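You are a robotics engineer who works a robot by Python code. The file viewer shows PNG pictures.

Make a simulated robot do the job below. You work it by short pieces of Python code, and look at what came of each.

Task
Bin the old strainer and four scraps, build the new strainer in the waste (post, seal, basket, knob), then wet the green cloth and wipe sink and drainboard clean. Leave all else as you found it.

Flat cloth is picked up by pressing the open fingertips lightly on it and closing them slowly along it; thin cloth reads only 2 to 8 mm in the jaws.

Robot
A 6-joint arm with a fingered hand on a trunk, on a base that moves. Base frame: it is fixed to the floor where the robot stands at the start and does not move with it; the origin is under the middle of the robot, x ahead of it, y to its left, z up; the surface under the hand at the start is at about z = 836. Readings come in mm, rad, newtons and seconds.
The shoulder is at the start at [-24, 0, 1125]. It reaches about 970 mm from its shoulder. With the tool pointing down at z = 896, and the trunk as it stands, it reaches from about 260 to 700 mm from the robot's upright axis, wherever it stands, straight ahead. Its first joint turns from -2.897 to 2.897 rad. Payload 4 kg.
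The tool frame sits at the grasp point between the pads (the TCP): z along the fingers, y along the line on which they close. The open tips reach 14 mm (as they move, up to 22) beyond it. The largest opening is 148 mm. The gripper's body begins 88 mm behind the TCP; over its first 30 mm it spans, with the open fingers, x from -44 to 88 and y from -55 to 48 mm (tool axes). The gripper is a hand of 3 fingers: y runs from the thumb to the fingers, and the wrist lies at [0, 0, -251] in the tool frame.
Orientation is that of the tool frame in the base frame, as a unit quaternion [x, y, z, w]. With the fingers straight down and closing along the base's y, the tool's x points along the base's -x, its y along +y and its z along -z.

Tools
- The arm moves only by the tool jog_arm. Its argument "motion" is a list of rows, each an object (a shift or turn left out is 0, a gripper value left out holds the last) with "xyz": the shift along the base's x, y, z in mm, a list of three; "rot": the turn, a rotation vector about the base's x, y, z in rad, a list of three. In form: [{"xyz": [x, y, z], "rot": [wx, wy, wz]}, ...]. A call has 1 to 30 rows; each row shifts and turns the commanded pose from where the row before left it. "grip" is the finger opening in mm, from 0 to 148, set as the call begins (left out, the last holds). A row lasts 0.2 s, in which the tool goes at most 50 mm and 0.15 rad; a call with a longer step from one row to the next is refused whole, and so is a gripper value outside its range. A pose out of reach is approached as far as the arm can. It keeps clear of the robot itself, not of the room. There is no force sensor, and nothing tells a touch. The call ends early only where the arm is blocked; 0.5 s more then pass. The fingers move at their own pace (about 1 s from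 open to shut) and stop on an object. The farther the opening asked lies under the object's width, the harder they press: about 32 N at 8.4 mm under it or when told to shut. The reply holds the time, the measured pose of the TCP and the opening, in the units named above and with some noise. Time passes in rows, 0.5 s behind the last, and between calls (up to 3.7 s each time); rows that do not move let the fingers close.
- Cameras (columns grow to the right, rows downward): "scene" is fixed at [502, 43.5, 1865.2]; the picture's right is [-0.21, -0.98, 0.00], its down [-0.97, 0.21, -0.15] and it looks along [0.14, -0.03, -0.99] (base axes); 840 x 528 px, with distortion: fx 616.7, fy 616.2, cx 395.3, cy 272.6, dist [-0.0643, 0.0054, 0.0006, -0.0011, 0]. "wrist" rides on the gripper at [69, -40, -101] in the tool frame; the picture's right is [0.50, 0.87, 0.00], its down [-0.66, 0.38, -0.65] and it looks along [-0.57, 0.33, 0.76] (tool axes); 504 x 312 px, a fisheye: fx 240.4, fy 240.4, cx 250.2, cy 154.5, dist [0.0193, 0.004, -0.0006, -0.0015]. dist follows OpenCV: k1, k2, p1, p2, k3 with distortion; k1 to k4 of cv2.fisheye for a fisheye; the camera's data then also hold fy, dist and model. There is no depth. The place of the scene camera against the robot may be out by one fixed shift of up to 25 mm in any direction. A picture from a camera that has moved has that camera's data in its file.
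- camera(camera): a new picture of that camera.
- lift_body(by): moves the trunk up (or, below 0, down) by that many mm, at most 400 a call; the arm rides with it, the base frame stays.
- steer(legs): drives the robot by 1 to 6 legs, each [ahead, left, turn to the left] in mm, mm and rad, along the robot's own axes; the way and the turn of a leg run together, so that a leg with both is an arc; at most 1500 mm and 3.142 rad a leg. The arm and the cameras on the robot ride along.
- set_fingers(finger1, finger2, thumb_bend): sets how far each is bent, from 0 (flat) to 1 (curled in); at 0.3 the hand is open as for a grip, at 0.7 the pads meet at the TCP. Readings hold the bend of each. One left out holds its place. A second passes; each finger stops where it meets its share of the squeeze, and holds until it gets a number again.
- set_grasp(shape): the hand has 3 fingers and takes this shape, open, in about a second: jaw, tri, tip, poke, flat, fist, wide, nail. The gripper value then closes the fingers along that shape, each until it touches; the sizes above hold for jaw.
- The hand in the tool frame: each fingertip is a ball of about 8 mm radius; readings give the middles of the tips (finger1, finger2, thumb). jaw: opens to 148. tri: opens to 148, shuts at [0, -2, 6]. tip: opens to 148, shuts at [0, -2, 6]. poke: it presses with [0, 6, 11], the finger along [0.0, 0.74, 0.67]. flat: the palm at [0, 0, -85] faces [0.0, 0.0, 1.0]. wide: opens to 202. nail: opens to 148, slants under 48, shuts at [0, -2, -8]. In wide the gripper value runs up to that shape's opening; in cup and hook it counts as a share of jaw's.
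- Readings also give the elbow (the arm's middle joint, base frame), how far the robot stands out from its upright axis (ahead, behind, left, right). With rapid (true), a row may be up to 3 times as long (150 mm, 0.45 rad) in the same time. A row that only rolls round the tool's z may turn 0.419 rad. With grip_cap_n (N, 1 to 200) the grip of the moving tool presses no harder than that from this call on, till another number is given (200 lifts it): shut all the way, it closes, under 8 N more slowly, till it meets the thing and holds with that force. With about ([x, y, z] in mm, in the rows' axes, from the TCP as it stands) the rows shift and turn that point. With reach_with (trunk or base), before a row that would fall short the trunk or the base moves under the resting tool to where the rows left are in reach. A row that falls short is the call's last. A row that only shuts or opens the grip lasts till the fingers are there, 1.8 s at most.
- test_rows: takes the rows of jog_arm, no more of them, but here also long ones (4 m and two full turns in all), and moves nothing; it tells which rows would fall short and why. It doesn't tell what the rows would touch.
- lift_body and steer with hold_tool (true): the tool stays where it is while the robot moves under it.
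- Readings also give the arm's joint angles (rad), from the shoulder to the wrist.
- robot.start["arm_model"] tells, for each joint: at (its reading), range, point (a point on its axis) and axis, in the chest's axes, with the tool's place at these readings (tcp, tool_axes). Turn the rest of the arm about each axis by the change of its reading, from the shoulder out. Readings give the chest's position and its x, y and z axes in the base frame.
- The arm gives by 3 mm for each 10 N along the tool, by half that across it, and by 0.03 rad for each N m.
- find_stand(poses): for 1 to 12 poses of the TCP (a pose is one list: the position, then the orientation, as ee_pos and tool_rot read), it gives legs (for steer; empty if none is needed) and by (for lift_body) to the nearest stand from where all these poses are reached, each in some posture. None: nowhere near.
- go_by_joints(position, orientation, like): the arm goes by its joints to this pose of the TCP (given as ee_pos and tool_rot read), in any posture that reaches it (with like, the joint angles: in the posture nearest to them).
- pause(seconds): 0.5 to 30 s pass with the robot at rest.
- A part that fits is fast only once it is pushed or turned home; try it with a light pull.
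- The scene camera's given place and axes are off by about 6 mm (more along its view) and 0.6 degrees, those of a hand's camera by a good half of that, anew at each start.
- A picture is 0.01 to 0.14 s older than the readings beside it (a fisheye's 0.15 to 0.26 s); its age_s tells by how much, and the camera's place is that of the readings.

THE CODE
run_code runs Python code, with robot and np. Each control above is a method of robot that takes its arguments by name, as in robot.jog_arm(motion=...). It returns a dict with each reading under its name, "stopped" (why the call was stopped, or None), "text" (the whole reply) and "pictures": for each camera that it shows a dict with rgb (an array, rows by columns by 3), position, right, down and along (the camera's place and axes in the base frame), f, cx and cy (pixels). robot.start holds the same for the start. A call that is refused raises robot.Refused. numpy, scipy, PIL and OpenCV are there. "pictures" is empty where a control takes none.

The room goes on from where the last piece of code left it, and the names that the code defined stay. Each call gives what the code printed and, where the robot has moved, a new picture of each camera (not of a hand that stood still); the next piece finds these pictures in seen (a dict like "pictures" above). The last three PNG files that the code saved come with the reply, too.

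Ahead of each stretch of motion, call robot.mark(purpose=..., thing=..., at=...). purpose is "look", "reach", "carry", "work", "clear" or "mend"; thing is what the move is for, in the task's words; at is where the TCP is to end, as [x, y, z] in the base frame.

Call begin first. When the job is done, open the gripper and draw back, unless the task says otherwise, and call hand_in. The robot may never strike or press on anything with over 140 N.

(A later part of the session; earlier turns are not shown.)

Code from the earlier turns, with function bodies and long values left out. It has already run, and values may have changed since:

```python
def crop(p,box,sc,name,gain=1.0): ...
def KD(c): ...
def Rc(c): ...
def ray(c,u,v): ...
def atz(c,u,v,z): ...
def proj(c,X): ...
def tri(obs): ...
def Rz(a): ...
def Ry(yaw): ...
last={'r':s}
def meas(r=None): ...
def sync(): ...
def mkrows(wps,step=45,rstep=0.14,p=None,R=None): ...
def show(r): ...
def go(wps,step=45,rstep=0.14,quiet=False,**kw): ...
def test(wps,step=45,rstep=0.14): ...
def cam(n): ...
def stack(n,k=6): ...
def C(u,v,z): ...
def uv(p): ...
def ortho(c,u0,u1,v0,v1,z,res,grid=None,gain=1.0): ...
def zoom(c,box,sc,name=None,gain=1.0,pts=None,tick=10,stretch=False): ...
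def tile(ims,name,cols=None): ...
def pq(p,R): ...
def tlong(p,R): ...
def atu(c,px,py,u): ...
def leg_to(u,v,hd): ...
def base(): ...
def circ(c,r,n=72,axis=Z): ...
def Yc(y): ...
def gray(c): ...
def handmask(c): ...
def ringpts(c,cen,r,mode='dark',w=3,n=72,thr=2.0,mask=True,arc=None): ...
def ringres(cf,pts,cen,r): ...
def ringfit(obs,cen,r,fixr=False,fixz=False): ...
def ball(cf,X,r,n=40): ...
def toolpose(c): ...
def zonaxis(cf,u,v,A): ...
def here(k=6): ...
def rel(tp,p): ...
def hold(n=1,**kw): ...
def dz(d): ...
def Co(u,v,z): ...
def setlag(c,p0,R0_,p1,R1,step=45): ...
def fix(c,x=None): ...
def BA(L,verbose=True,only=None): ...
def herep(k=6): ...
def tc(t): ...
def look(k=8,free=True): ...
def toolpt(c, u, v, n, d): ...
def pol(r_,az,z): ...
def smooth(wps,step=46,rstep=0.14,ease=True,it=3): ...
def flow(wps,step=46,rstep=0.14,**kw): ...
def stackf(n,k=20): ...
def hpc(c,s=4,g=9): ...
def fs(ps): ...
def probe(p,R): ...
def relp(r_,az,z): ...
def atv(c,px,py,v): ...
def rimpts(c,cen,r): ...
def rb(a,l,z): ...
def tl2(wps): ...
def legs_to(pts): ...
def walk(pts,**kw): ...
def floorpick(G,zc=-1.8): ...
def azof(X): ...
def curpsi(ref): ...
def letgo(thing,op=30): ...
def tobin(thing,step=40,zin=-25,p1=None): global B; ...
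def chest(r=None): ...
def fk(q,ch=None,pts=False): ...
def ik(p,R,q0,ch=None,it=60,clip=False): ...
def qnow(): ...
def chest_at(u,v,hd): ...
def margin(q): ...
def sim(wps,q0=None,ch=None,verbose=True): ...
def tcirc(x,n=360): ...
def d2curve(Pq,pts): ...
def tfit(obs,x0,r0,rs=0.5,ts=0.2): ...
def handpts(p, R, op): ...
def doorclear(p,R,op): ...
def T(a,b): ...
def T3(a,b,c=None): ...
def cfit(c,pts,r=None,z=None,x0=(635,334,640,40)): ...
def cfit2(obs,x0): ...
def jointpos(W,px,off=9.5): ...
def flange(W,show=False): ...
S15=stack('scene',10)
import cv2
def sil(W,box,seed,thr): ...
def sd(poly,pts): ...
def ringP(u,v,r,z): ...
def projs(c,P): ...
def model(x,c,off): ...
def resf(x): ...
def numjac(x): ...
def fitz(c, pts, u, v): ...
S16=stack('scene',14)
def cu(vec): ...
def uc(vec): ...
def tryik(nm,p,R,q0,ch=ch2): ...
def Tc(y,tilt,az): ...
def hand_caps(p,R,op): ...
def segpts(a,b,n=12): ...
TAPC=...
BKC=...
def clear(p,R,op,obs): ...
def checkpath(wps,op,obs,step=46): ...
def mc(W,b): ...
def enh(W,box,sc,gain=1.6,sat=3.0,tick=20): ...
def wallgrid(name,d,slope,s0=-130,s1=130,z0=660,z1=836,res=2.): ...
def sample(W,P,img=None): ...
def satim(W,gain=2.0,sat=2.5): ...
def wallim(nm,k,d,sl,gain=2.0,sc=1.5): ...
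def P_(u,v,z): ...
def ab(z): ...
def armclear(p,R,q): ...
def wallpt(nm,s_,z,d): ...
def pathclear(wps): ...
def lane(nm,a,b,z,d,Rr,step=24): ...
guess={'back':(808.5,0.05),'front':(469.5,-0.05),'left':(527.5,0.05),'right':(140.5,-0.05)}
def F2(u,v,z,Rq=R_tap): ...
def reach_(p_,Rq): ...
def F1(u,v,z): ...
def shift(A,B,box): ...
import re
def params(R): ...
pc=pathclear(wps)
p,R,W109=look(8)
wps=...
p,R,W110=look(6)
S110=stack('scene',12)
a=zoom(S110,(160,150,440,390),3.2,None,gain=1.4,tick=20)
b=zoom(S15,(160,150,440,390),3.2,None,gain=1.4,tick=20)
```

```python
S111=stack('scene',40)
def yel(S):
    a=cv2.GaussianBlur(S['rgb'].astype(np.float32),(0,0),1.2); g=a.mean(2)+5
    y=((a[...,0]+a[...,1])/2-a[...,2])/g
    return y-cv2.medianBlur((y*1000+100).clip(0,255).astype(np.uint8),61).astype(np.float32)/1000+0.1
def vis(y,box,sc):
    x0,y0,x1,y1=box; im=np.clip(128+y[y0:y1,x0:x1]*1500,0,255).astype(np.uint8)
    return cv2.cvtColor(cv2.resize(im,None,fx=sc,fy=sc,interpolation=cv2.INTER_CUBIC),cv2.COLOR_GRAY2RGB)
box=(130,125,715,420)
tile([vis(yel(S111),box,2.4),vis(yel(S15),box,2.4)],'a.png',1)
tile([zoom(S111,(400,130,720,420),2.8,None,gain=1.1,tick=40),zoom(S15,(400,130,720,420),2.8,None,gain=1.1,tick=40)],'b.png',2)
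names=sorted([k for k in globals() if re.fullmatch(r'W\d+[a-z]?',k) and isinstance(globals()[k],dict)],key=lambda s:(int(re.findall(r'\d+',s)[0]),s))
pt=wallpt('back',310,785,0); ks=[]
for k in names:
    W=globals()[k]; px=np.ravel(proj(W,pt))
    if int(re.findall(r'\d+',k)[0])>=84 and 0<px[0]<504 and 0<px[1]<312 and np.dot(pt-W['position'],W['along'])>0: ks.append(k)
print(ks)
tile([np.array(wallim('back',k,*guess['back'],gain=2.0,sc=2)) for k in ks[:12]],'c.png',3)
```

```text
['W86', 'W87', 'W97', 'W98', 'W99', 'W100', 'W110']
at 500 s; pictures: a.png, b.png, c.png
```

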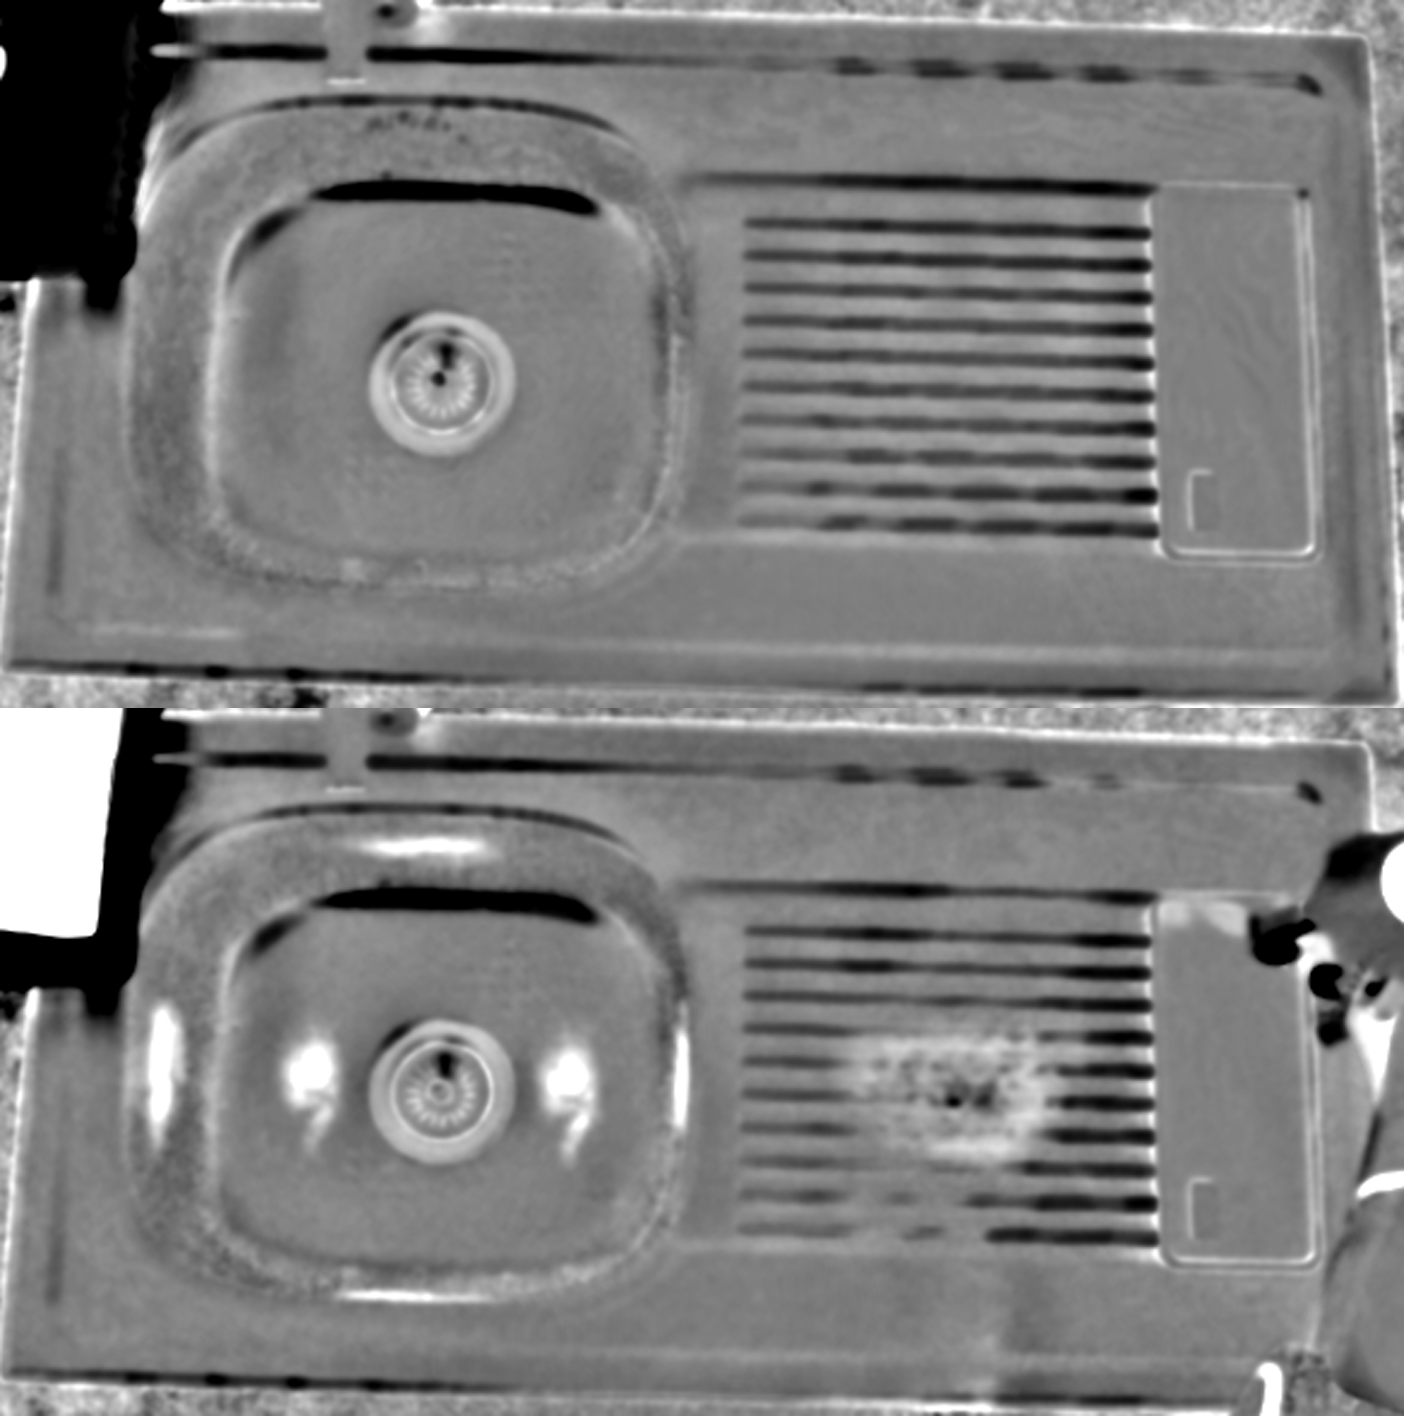

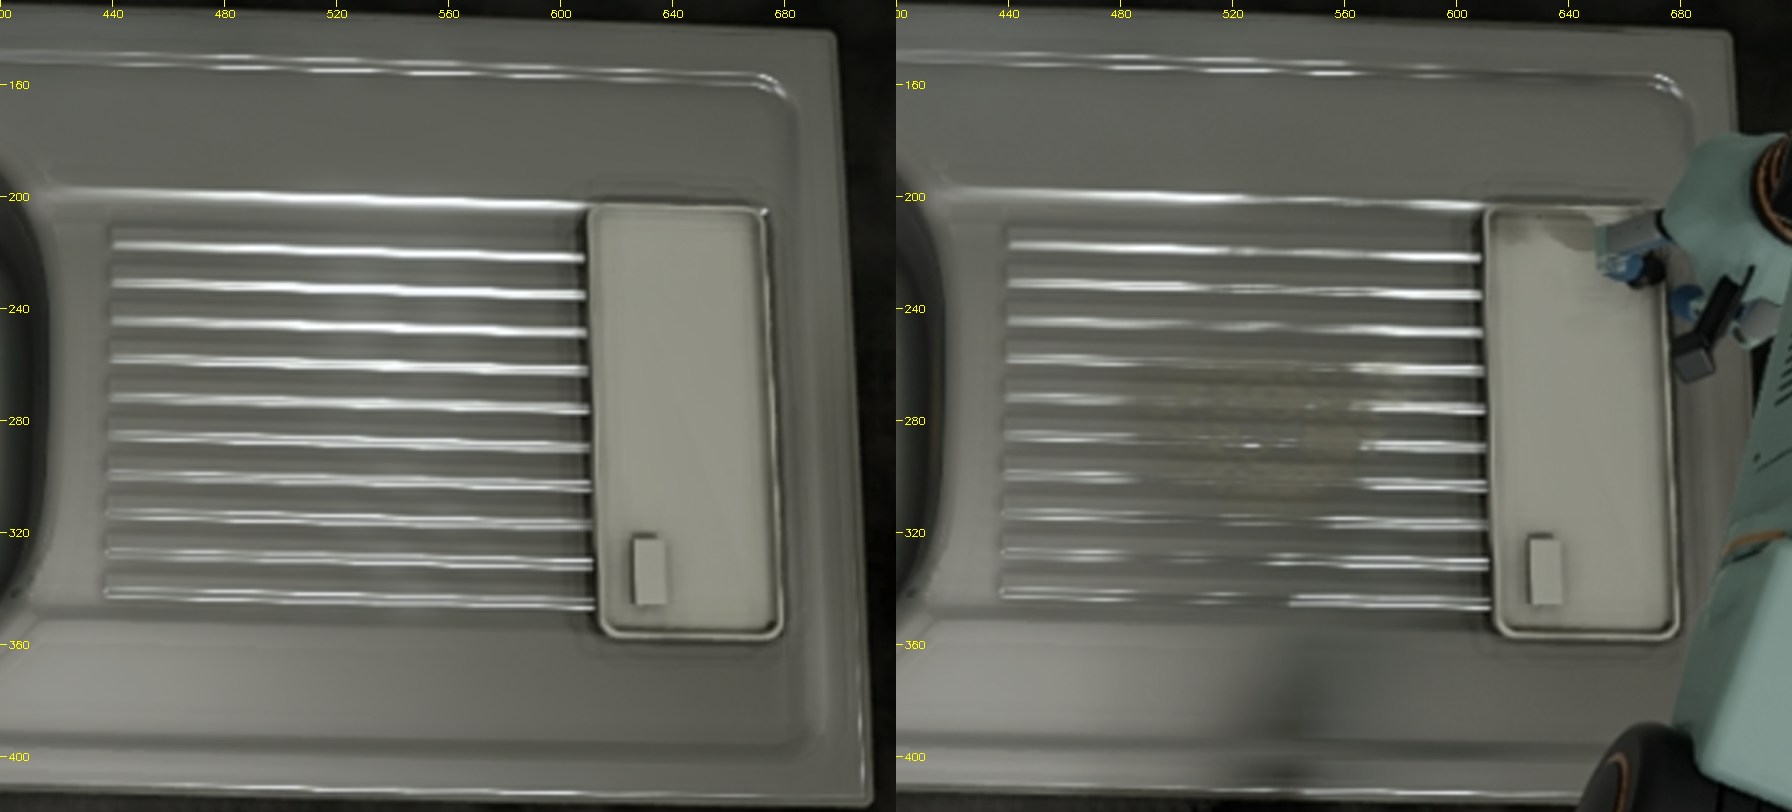

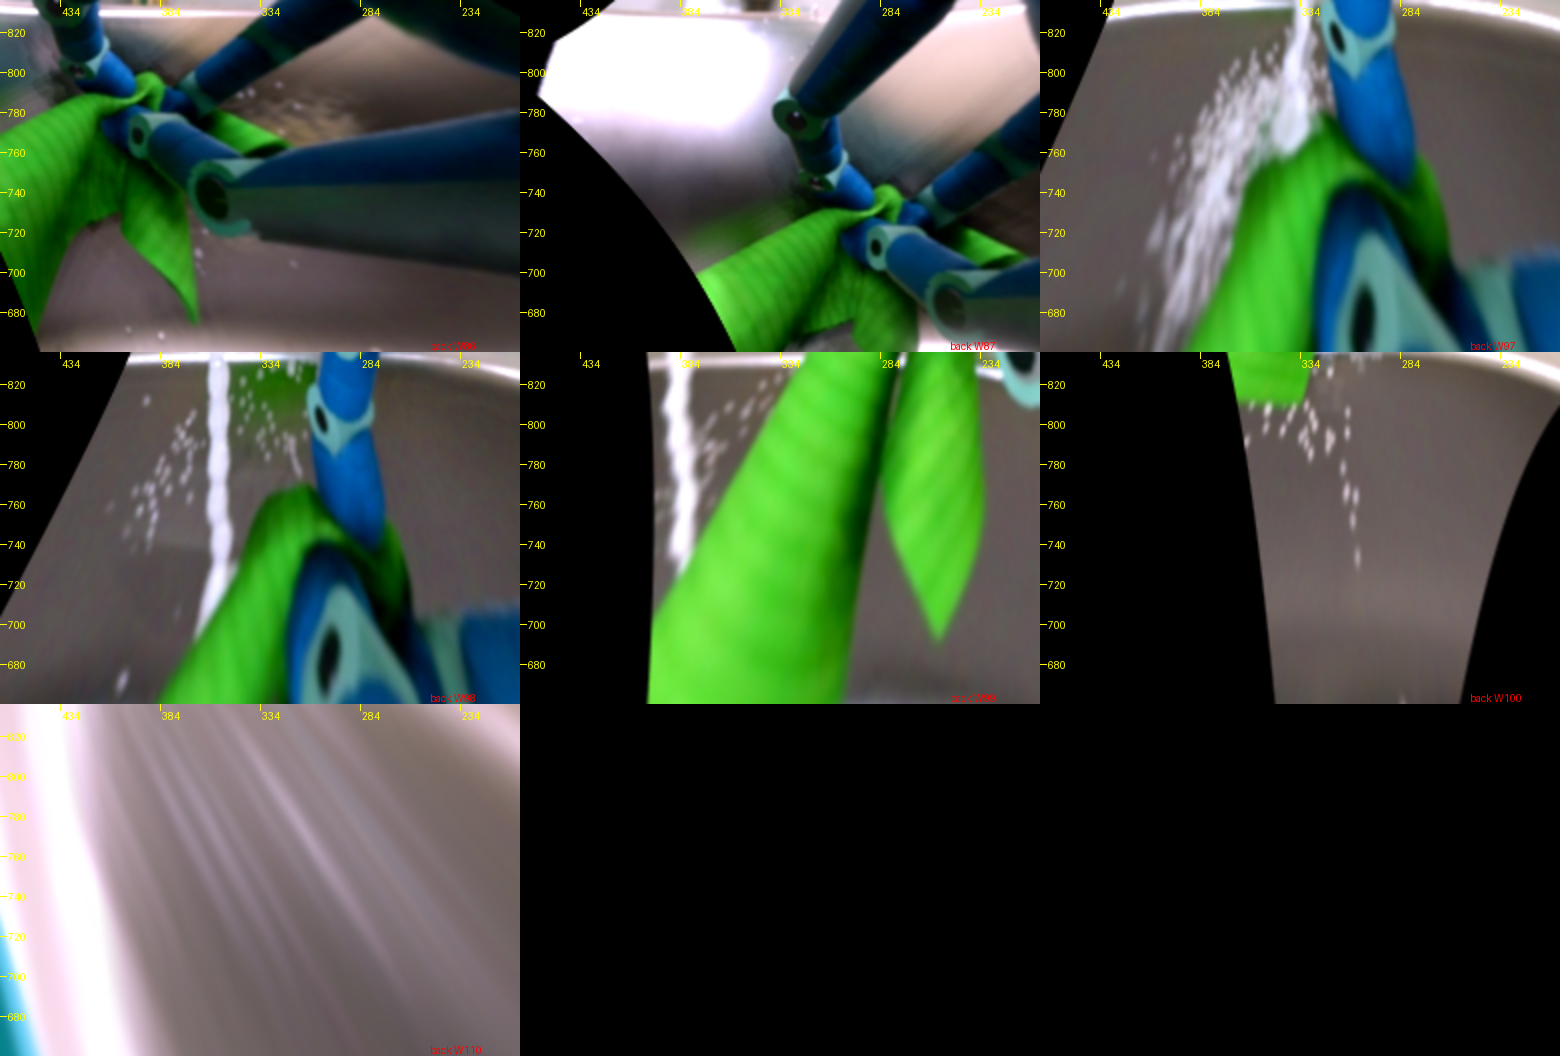

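```python
wps=[(P_(828,597,1000),Tc(-206,24,17)),(P_(812,599,935),Tc(-209,14,17)),(P_(775,600,888),Tc(-210,5,17)),(P_(770,600,874),Tc(-210,3,17))]
sim(smooth(wps,step=30)); cp=checkpath(wps,12,TAPC+BKC,step=30); print(cp); print(checkpath(wps,50,TAPC+BKC,step=30)[-3:])
print([np.round(uv(x[0])).tolist() for x in smooth(wps,step=30)])
```

```text
rows 9 maxerr 0.0 min margin [1.36, 0.97, 0.65, 2.63, 0.71, 0.67] max dq [0.01, 0.07, 0.08, 0.01, 0.08, 0.04] end [1.43, 1.09, 0.0, 0.68, 0.19, 1.3, 2.33]
[(124.9, 54, 109), (107.7, 54, 92), (90.1, 53, 77), (73.2, 52, 65), (58.7, 50, 60), (43.0, 49, 61), (30.4, 47, 67), (27.2, 46, 74), (29.1, 46, 76)]
[(19.4, 34, 67), (14.1, 33, 74), (17.8, 32, 76)]
[[783.0, 594.0, 1059.0], [800.0, 595.0, 1037.0], [814.0, 596.0, 1014.0], [821.0, 597.0, 987.0], [817.0, 598.0, 960.0], [806.0, 599.0, 934.0], [791.0, 599.0, 911.0], [775.0, 600.0, 888.0], [769.0, 600.0, 876.0]]
at 500 s; pictures: none, as the robot has not moved
```

```python
robot.mark(purpose='carry',thing='green cloth into its basket',at=[float(x) for x in wps[-1][0]])
flow(wps,step=30)
p,R,W112=look(5,free=False)
S112=stack('scene',6)
tile([zoom(S112,(40,50,220,260),4,None,gain=1.3,tick=20),zoom(S16,(40,50,220,260),4,None,gain=1.3,tick=20)],'a.png',2)
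zoom(W112,(0,0,504,312),2.2,'b.png',gain=1.5,tick=40)
```

```text
t 502.6 pos [885.2 410.1 874.9] err [-0.18  1.2  -0.65] rerr [ 0.14 -0.22 -0.17] open 2.8 stopped None 
   q [1.433, 1.089, 0.0, 0.679, 0.192, 1.295, 2.332] base [179.8, 397.5, 1.478] trunk [-187.0, 130.0] elbow [526.5, 397.9, 1164.3]
at [769.32 601.31 875.04] off [-0.93 -0.19  1.55]
at 503 s; pictures: scene, wrist, a.png, b.png
```

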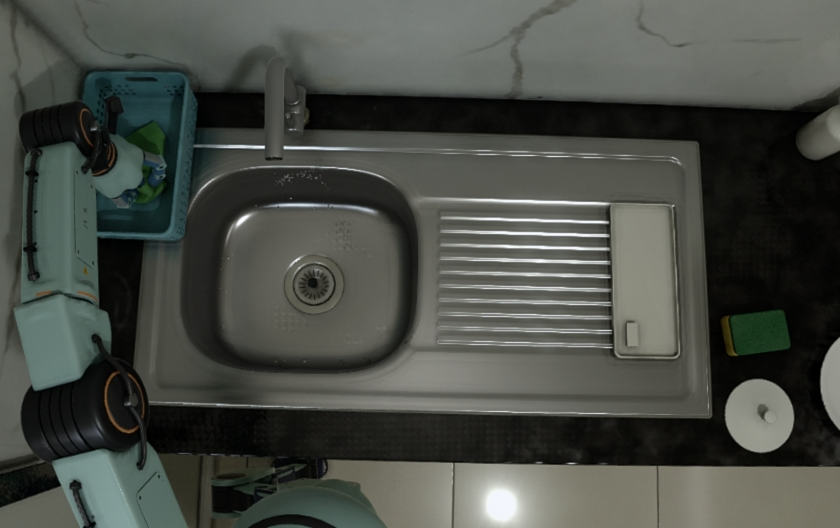

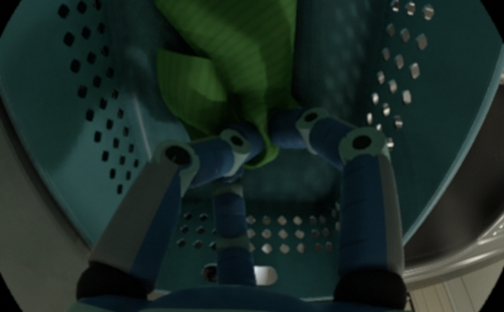

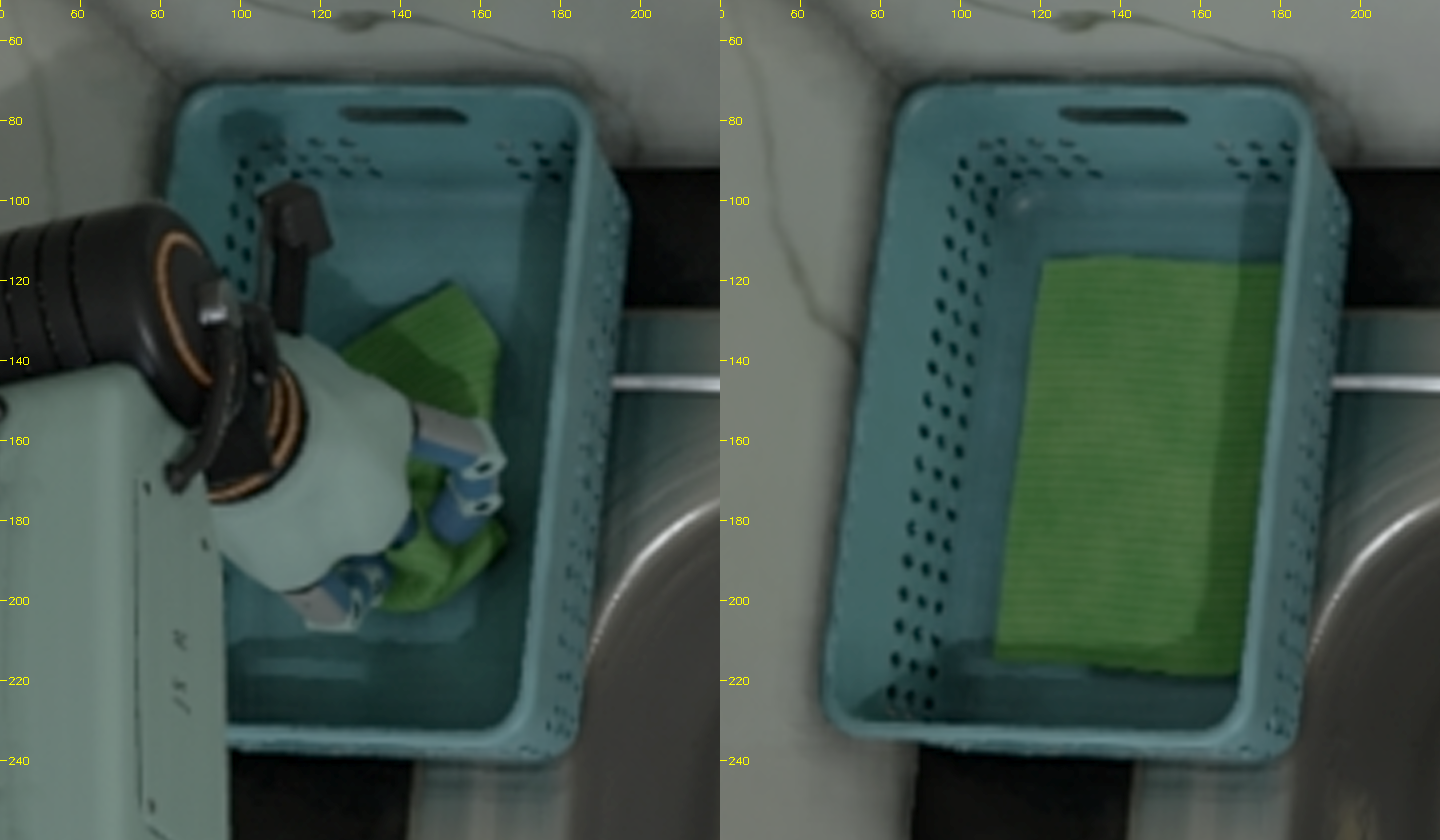

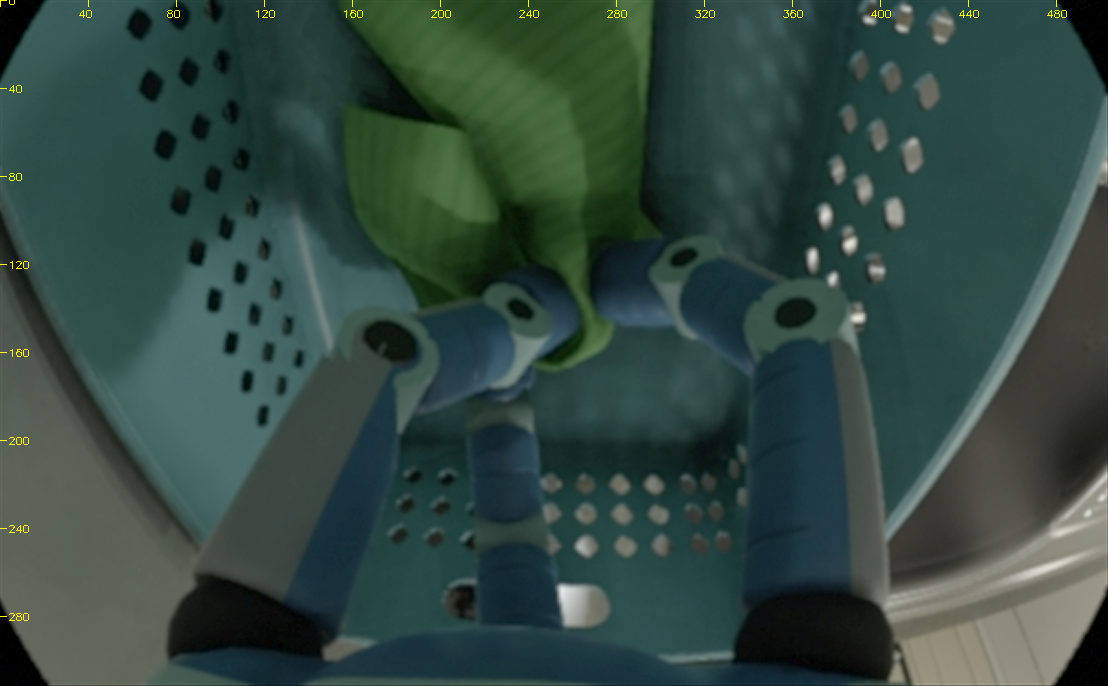

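```python
wps=[(P_(771,600,935),Tc(-210,8,17)),(P_(755,594,1020),Tc(-207,18,17)),(P_(650,580,1060),Tc(-207,14,17)),(P_(540,565,1060),Tc(-207,6,17))]
sim(smooth(wps)); cp=checkpath(wps,52,TAPC+BKC); print(cp)
assert min(c[0] for c in cp)>12 and min(c[1] for c in cp)>20
robot.mark(purpose='clear',thing='green cloth',at=[float(x) for x in wps[-1][0]])
hold(2,grip=52,grip_cap_n=200)
print(last['r']['opening'])
flow(wps)
p,R,W113=look(5)
S113=stack('scene',12)
tile([zoom(S113,(40,40,440,390),2.2,None,gain=1.3,tick=40),zoom(S16,(40,40,440,390),2.2,None,gain=1.3,tick=40)],'a.png',2)
zoom(W113,(0,0,504,312),2.2,'b.png',gain=1.5,tick=40)
```

```text
rows 9 maxerr 0.0 min margin [1.39, 0.97, 0.64, 2.64, 0.71, 0.67] max dq [0.01, 0.15, 0.18, 0.01, 0.11, 0.05] end [1.44, 0.19, 0.0, 1.7, 0.2, 1.14, 2.24]
[(14.4, 32, 80), (33.2, 34, 89), (55.5, 37, 109), (66.7, 42, 142), (82.0, 47, 178), (104.6, 53, 218), (117.6, 58, 255), (139.2, 63, 293), (153.5, 66, 312)]
52.9
t 506.5 pos [ 654.8  426.8 1061.3] err [ 1.36 -0.35 -0.25] rerr [-0.11 -0.22 -0.03] open 52.7 stopped None 
   q [1.445, 0.19, 0.0, 1.698, 0.204, 1.127, 2.239] base [179.8, 397.5, 1.478] trunk [-187.0, 130.0] elbow [292.2, 428.1, 1386.4]
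at [ 540.12  563.66 1060.11] off [-0.75  1.14  1.44]
at 507 s; pictures: scene, wrist, a.png, b.png
```

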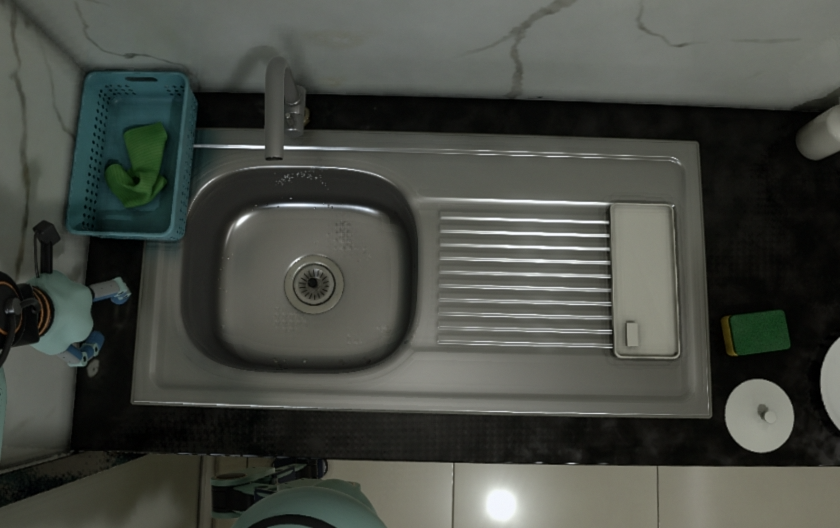

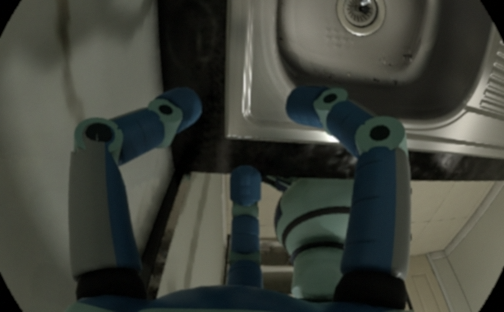

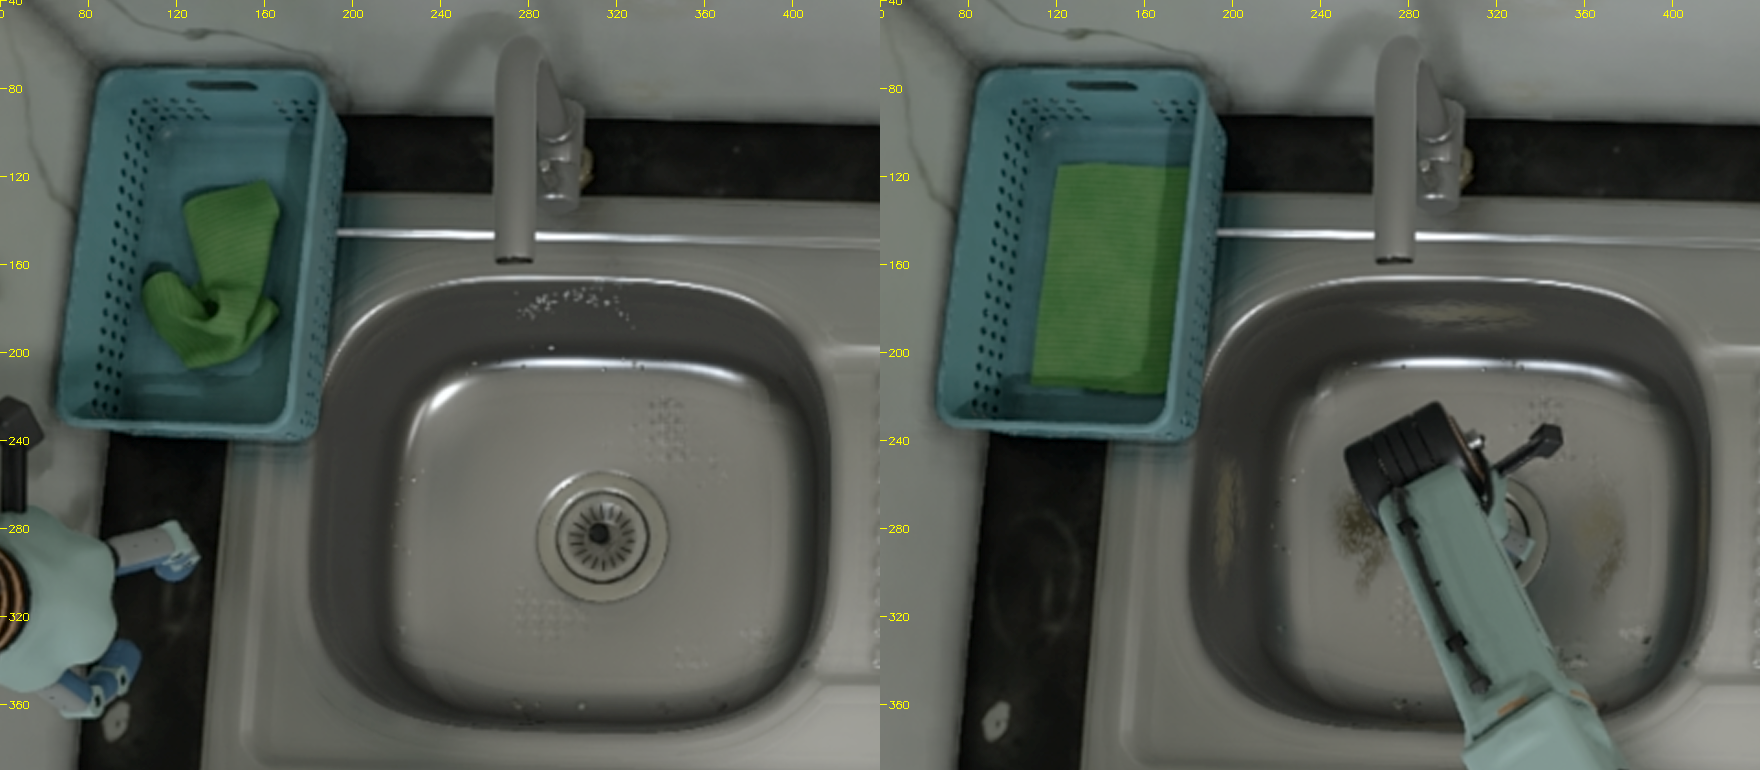

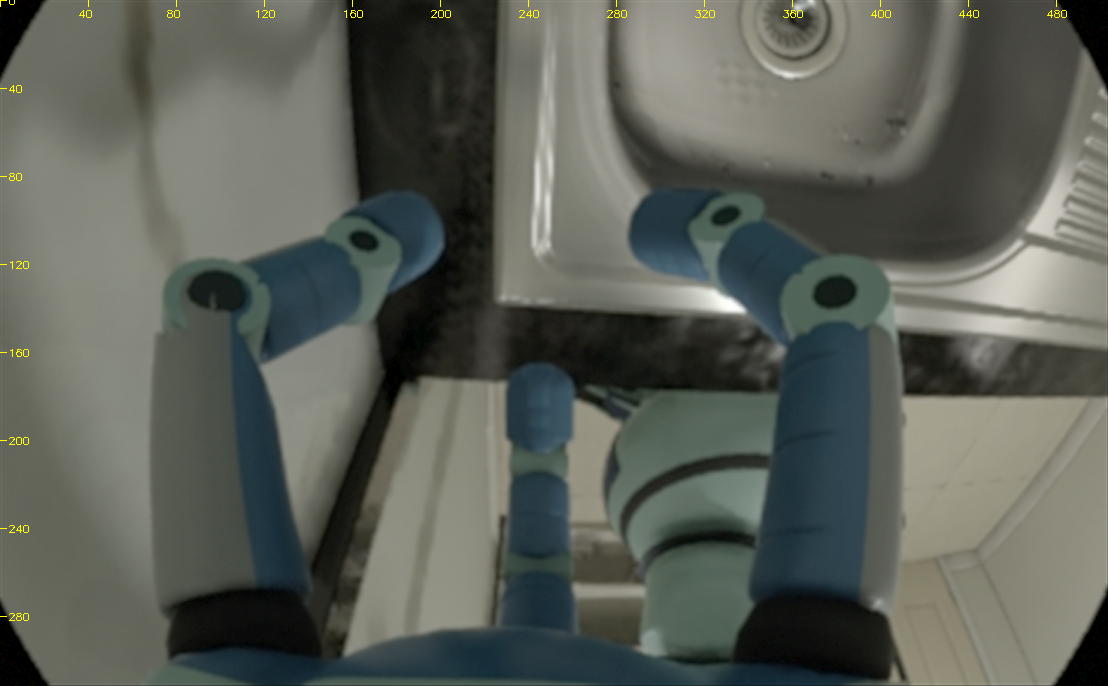

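```python
S0_=robot.start['pictures']['scene']
tile([zoom(S0_,(0,0,840,528),1.3,None,gain=1.3,tick=100),zoom(S113,(0,0,840,528),1.3,None,gain=1.3,tick=100)],'a.png',1)
tile([zoom(S113,(275,245,355,325),7,None,gain=1.3,tick=20),zoom(S113,(250,80,330,160),7,None,gain=1.3,tick=20),zoom(S0_,(250,80,330,160),7,None,gain=1.3,tick=20)],'b.png',3)
```

```text
at 507 s; pictures: a.png, b.png
```

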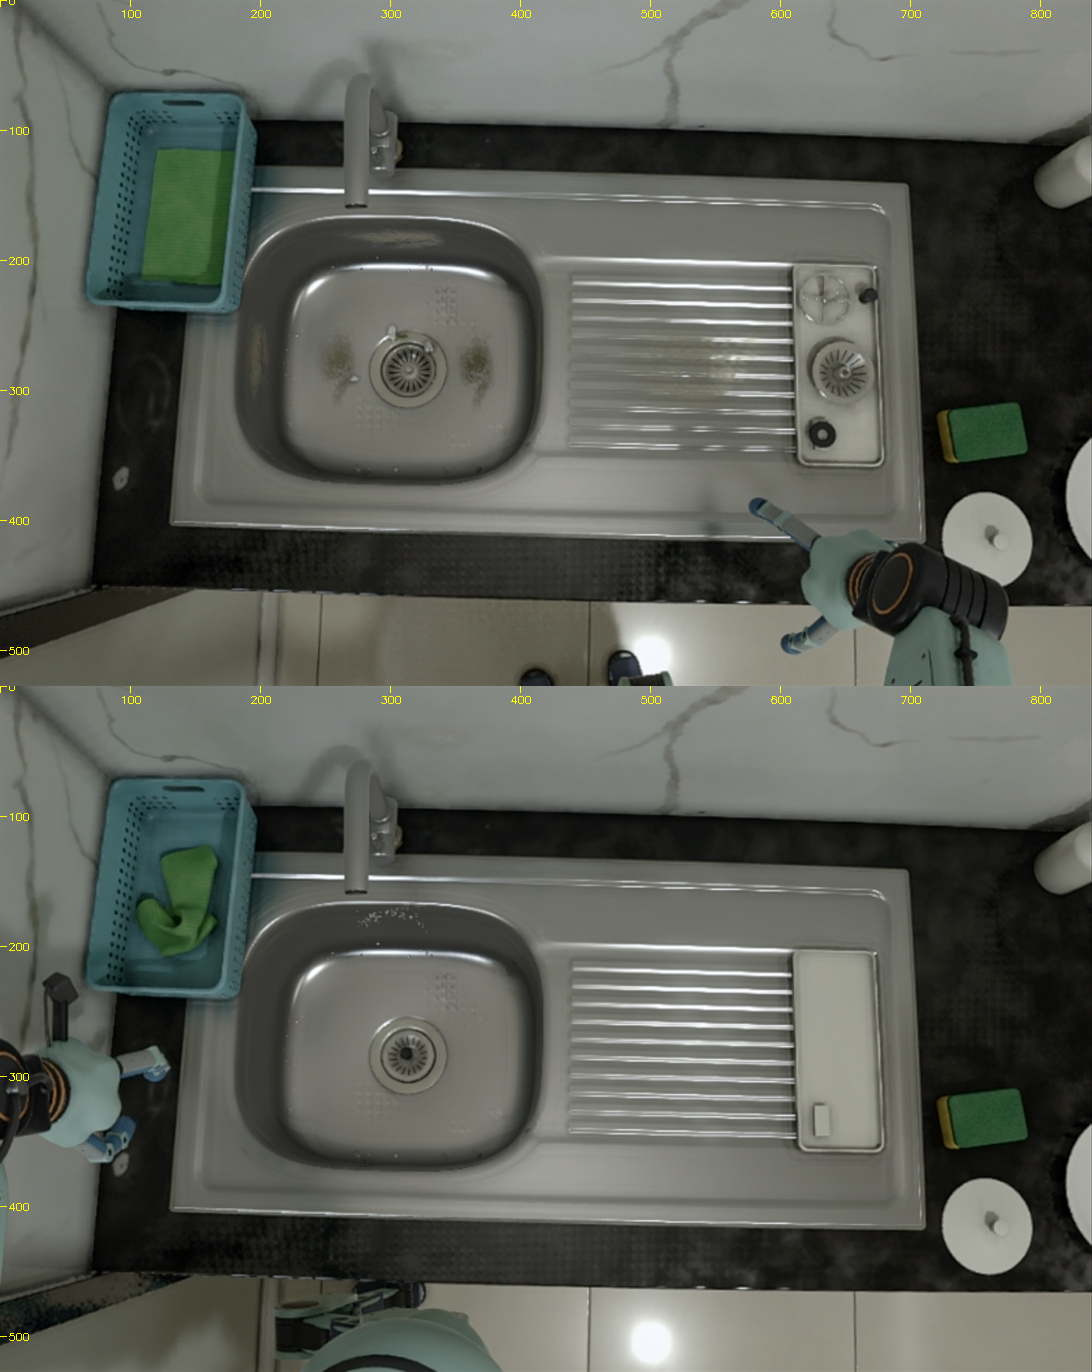

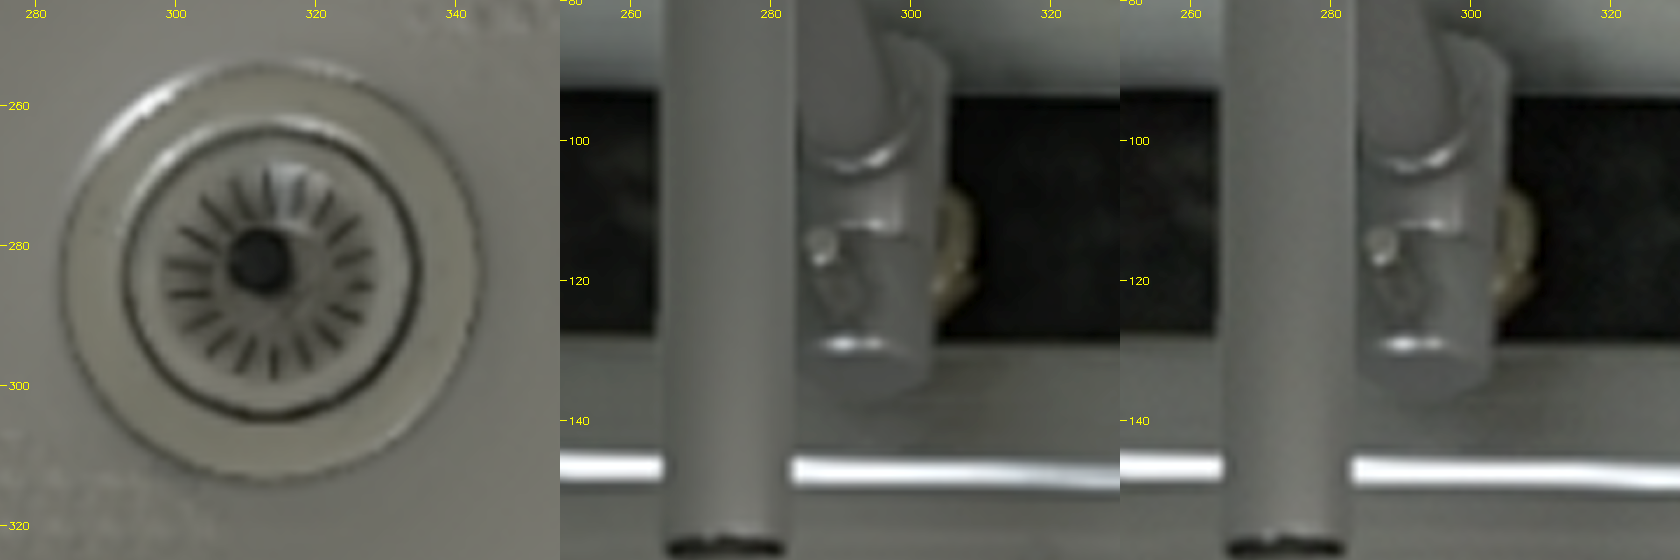

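Request:
hand_in()

```text
Handed in.
```

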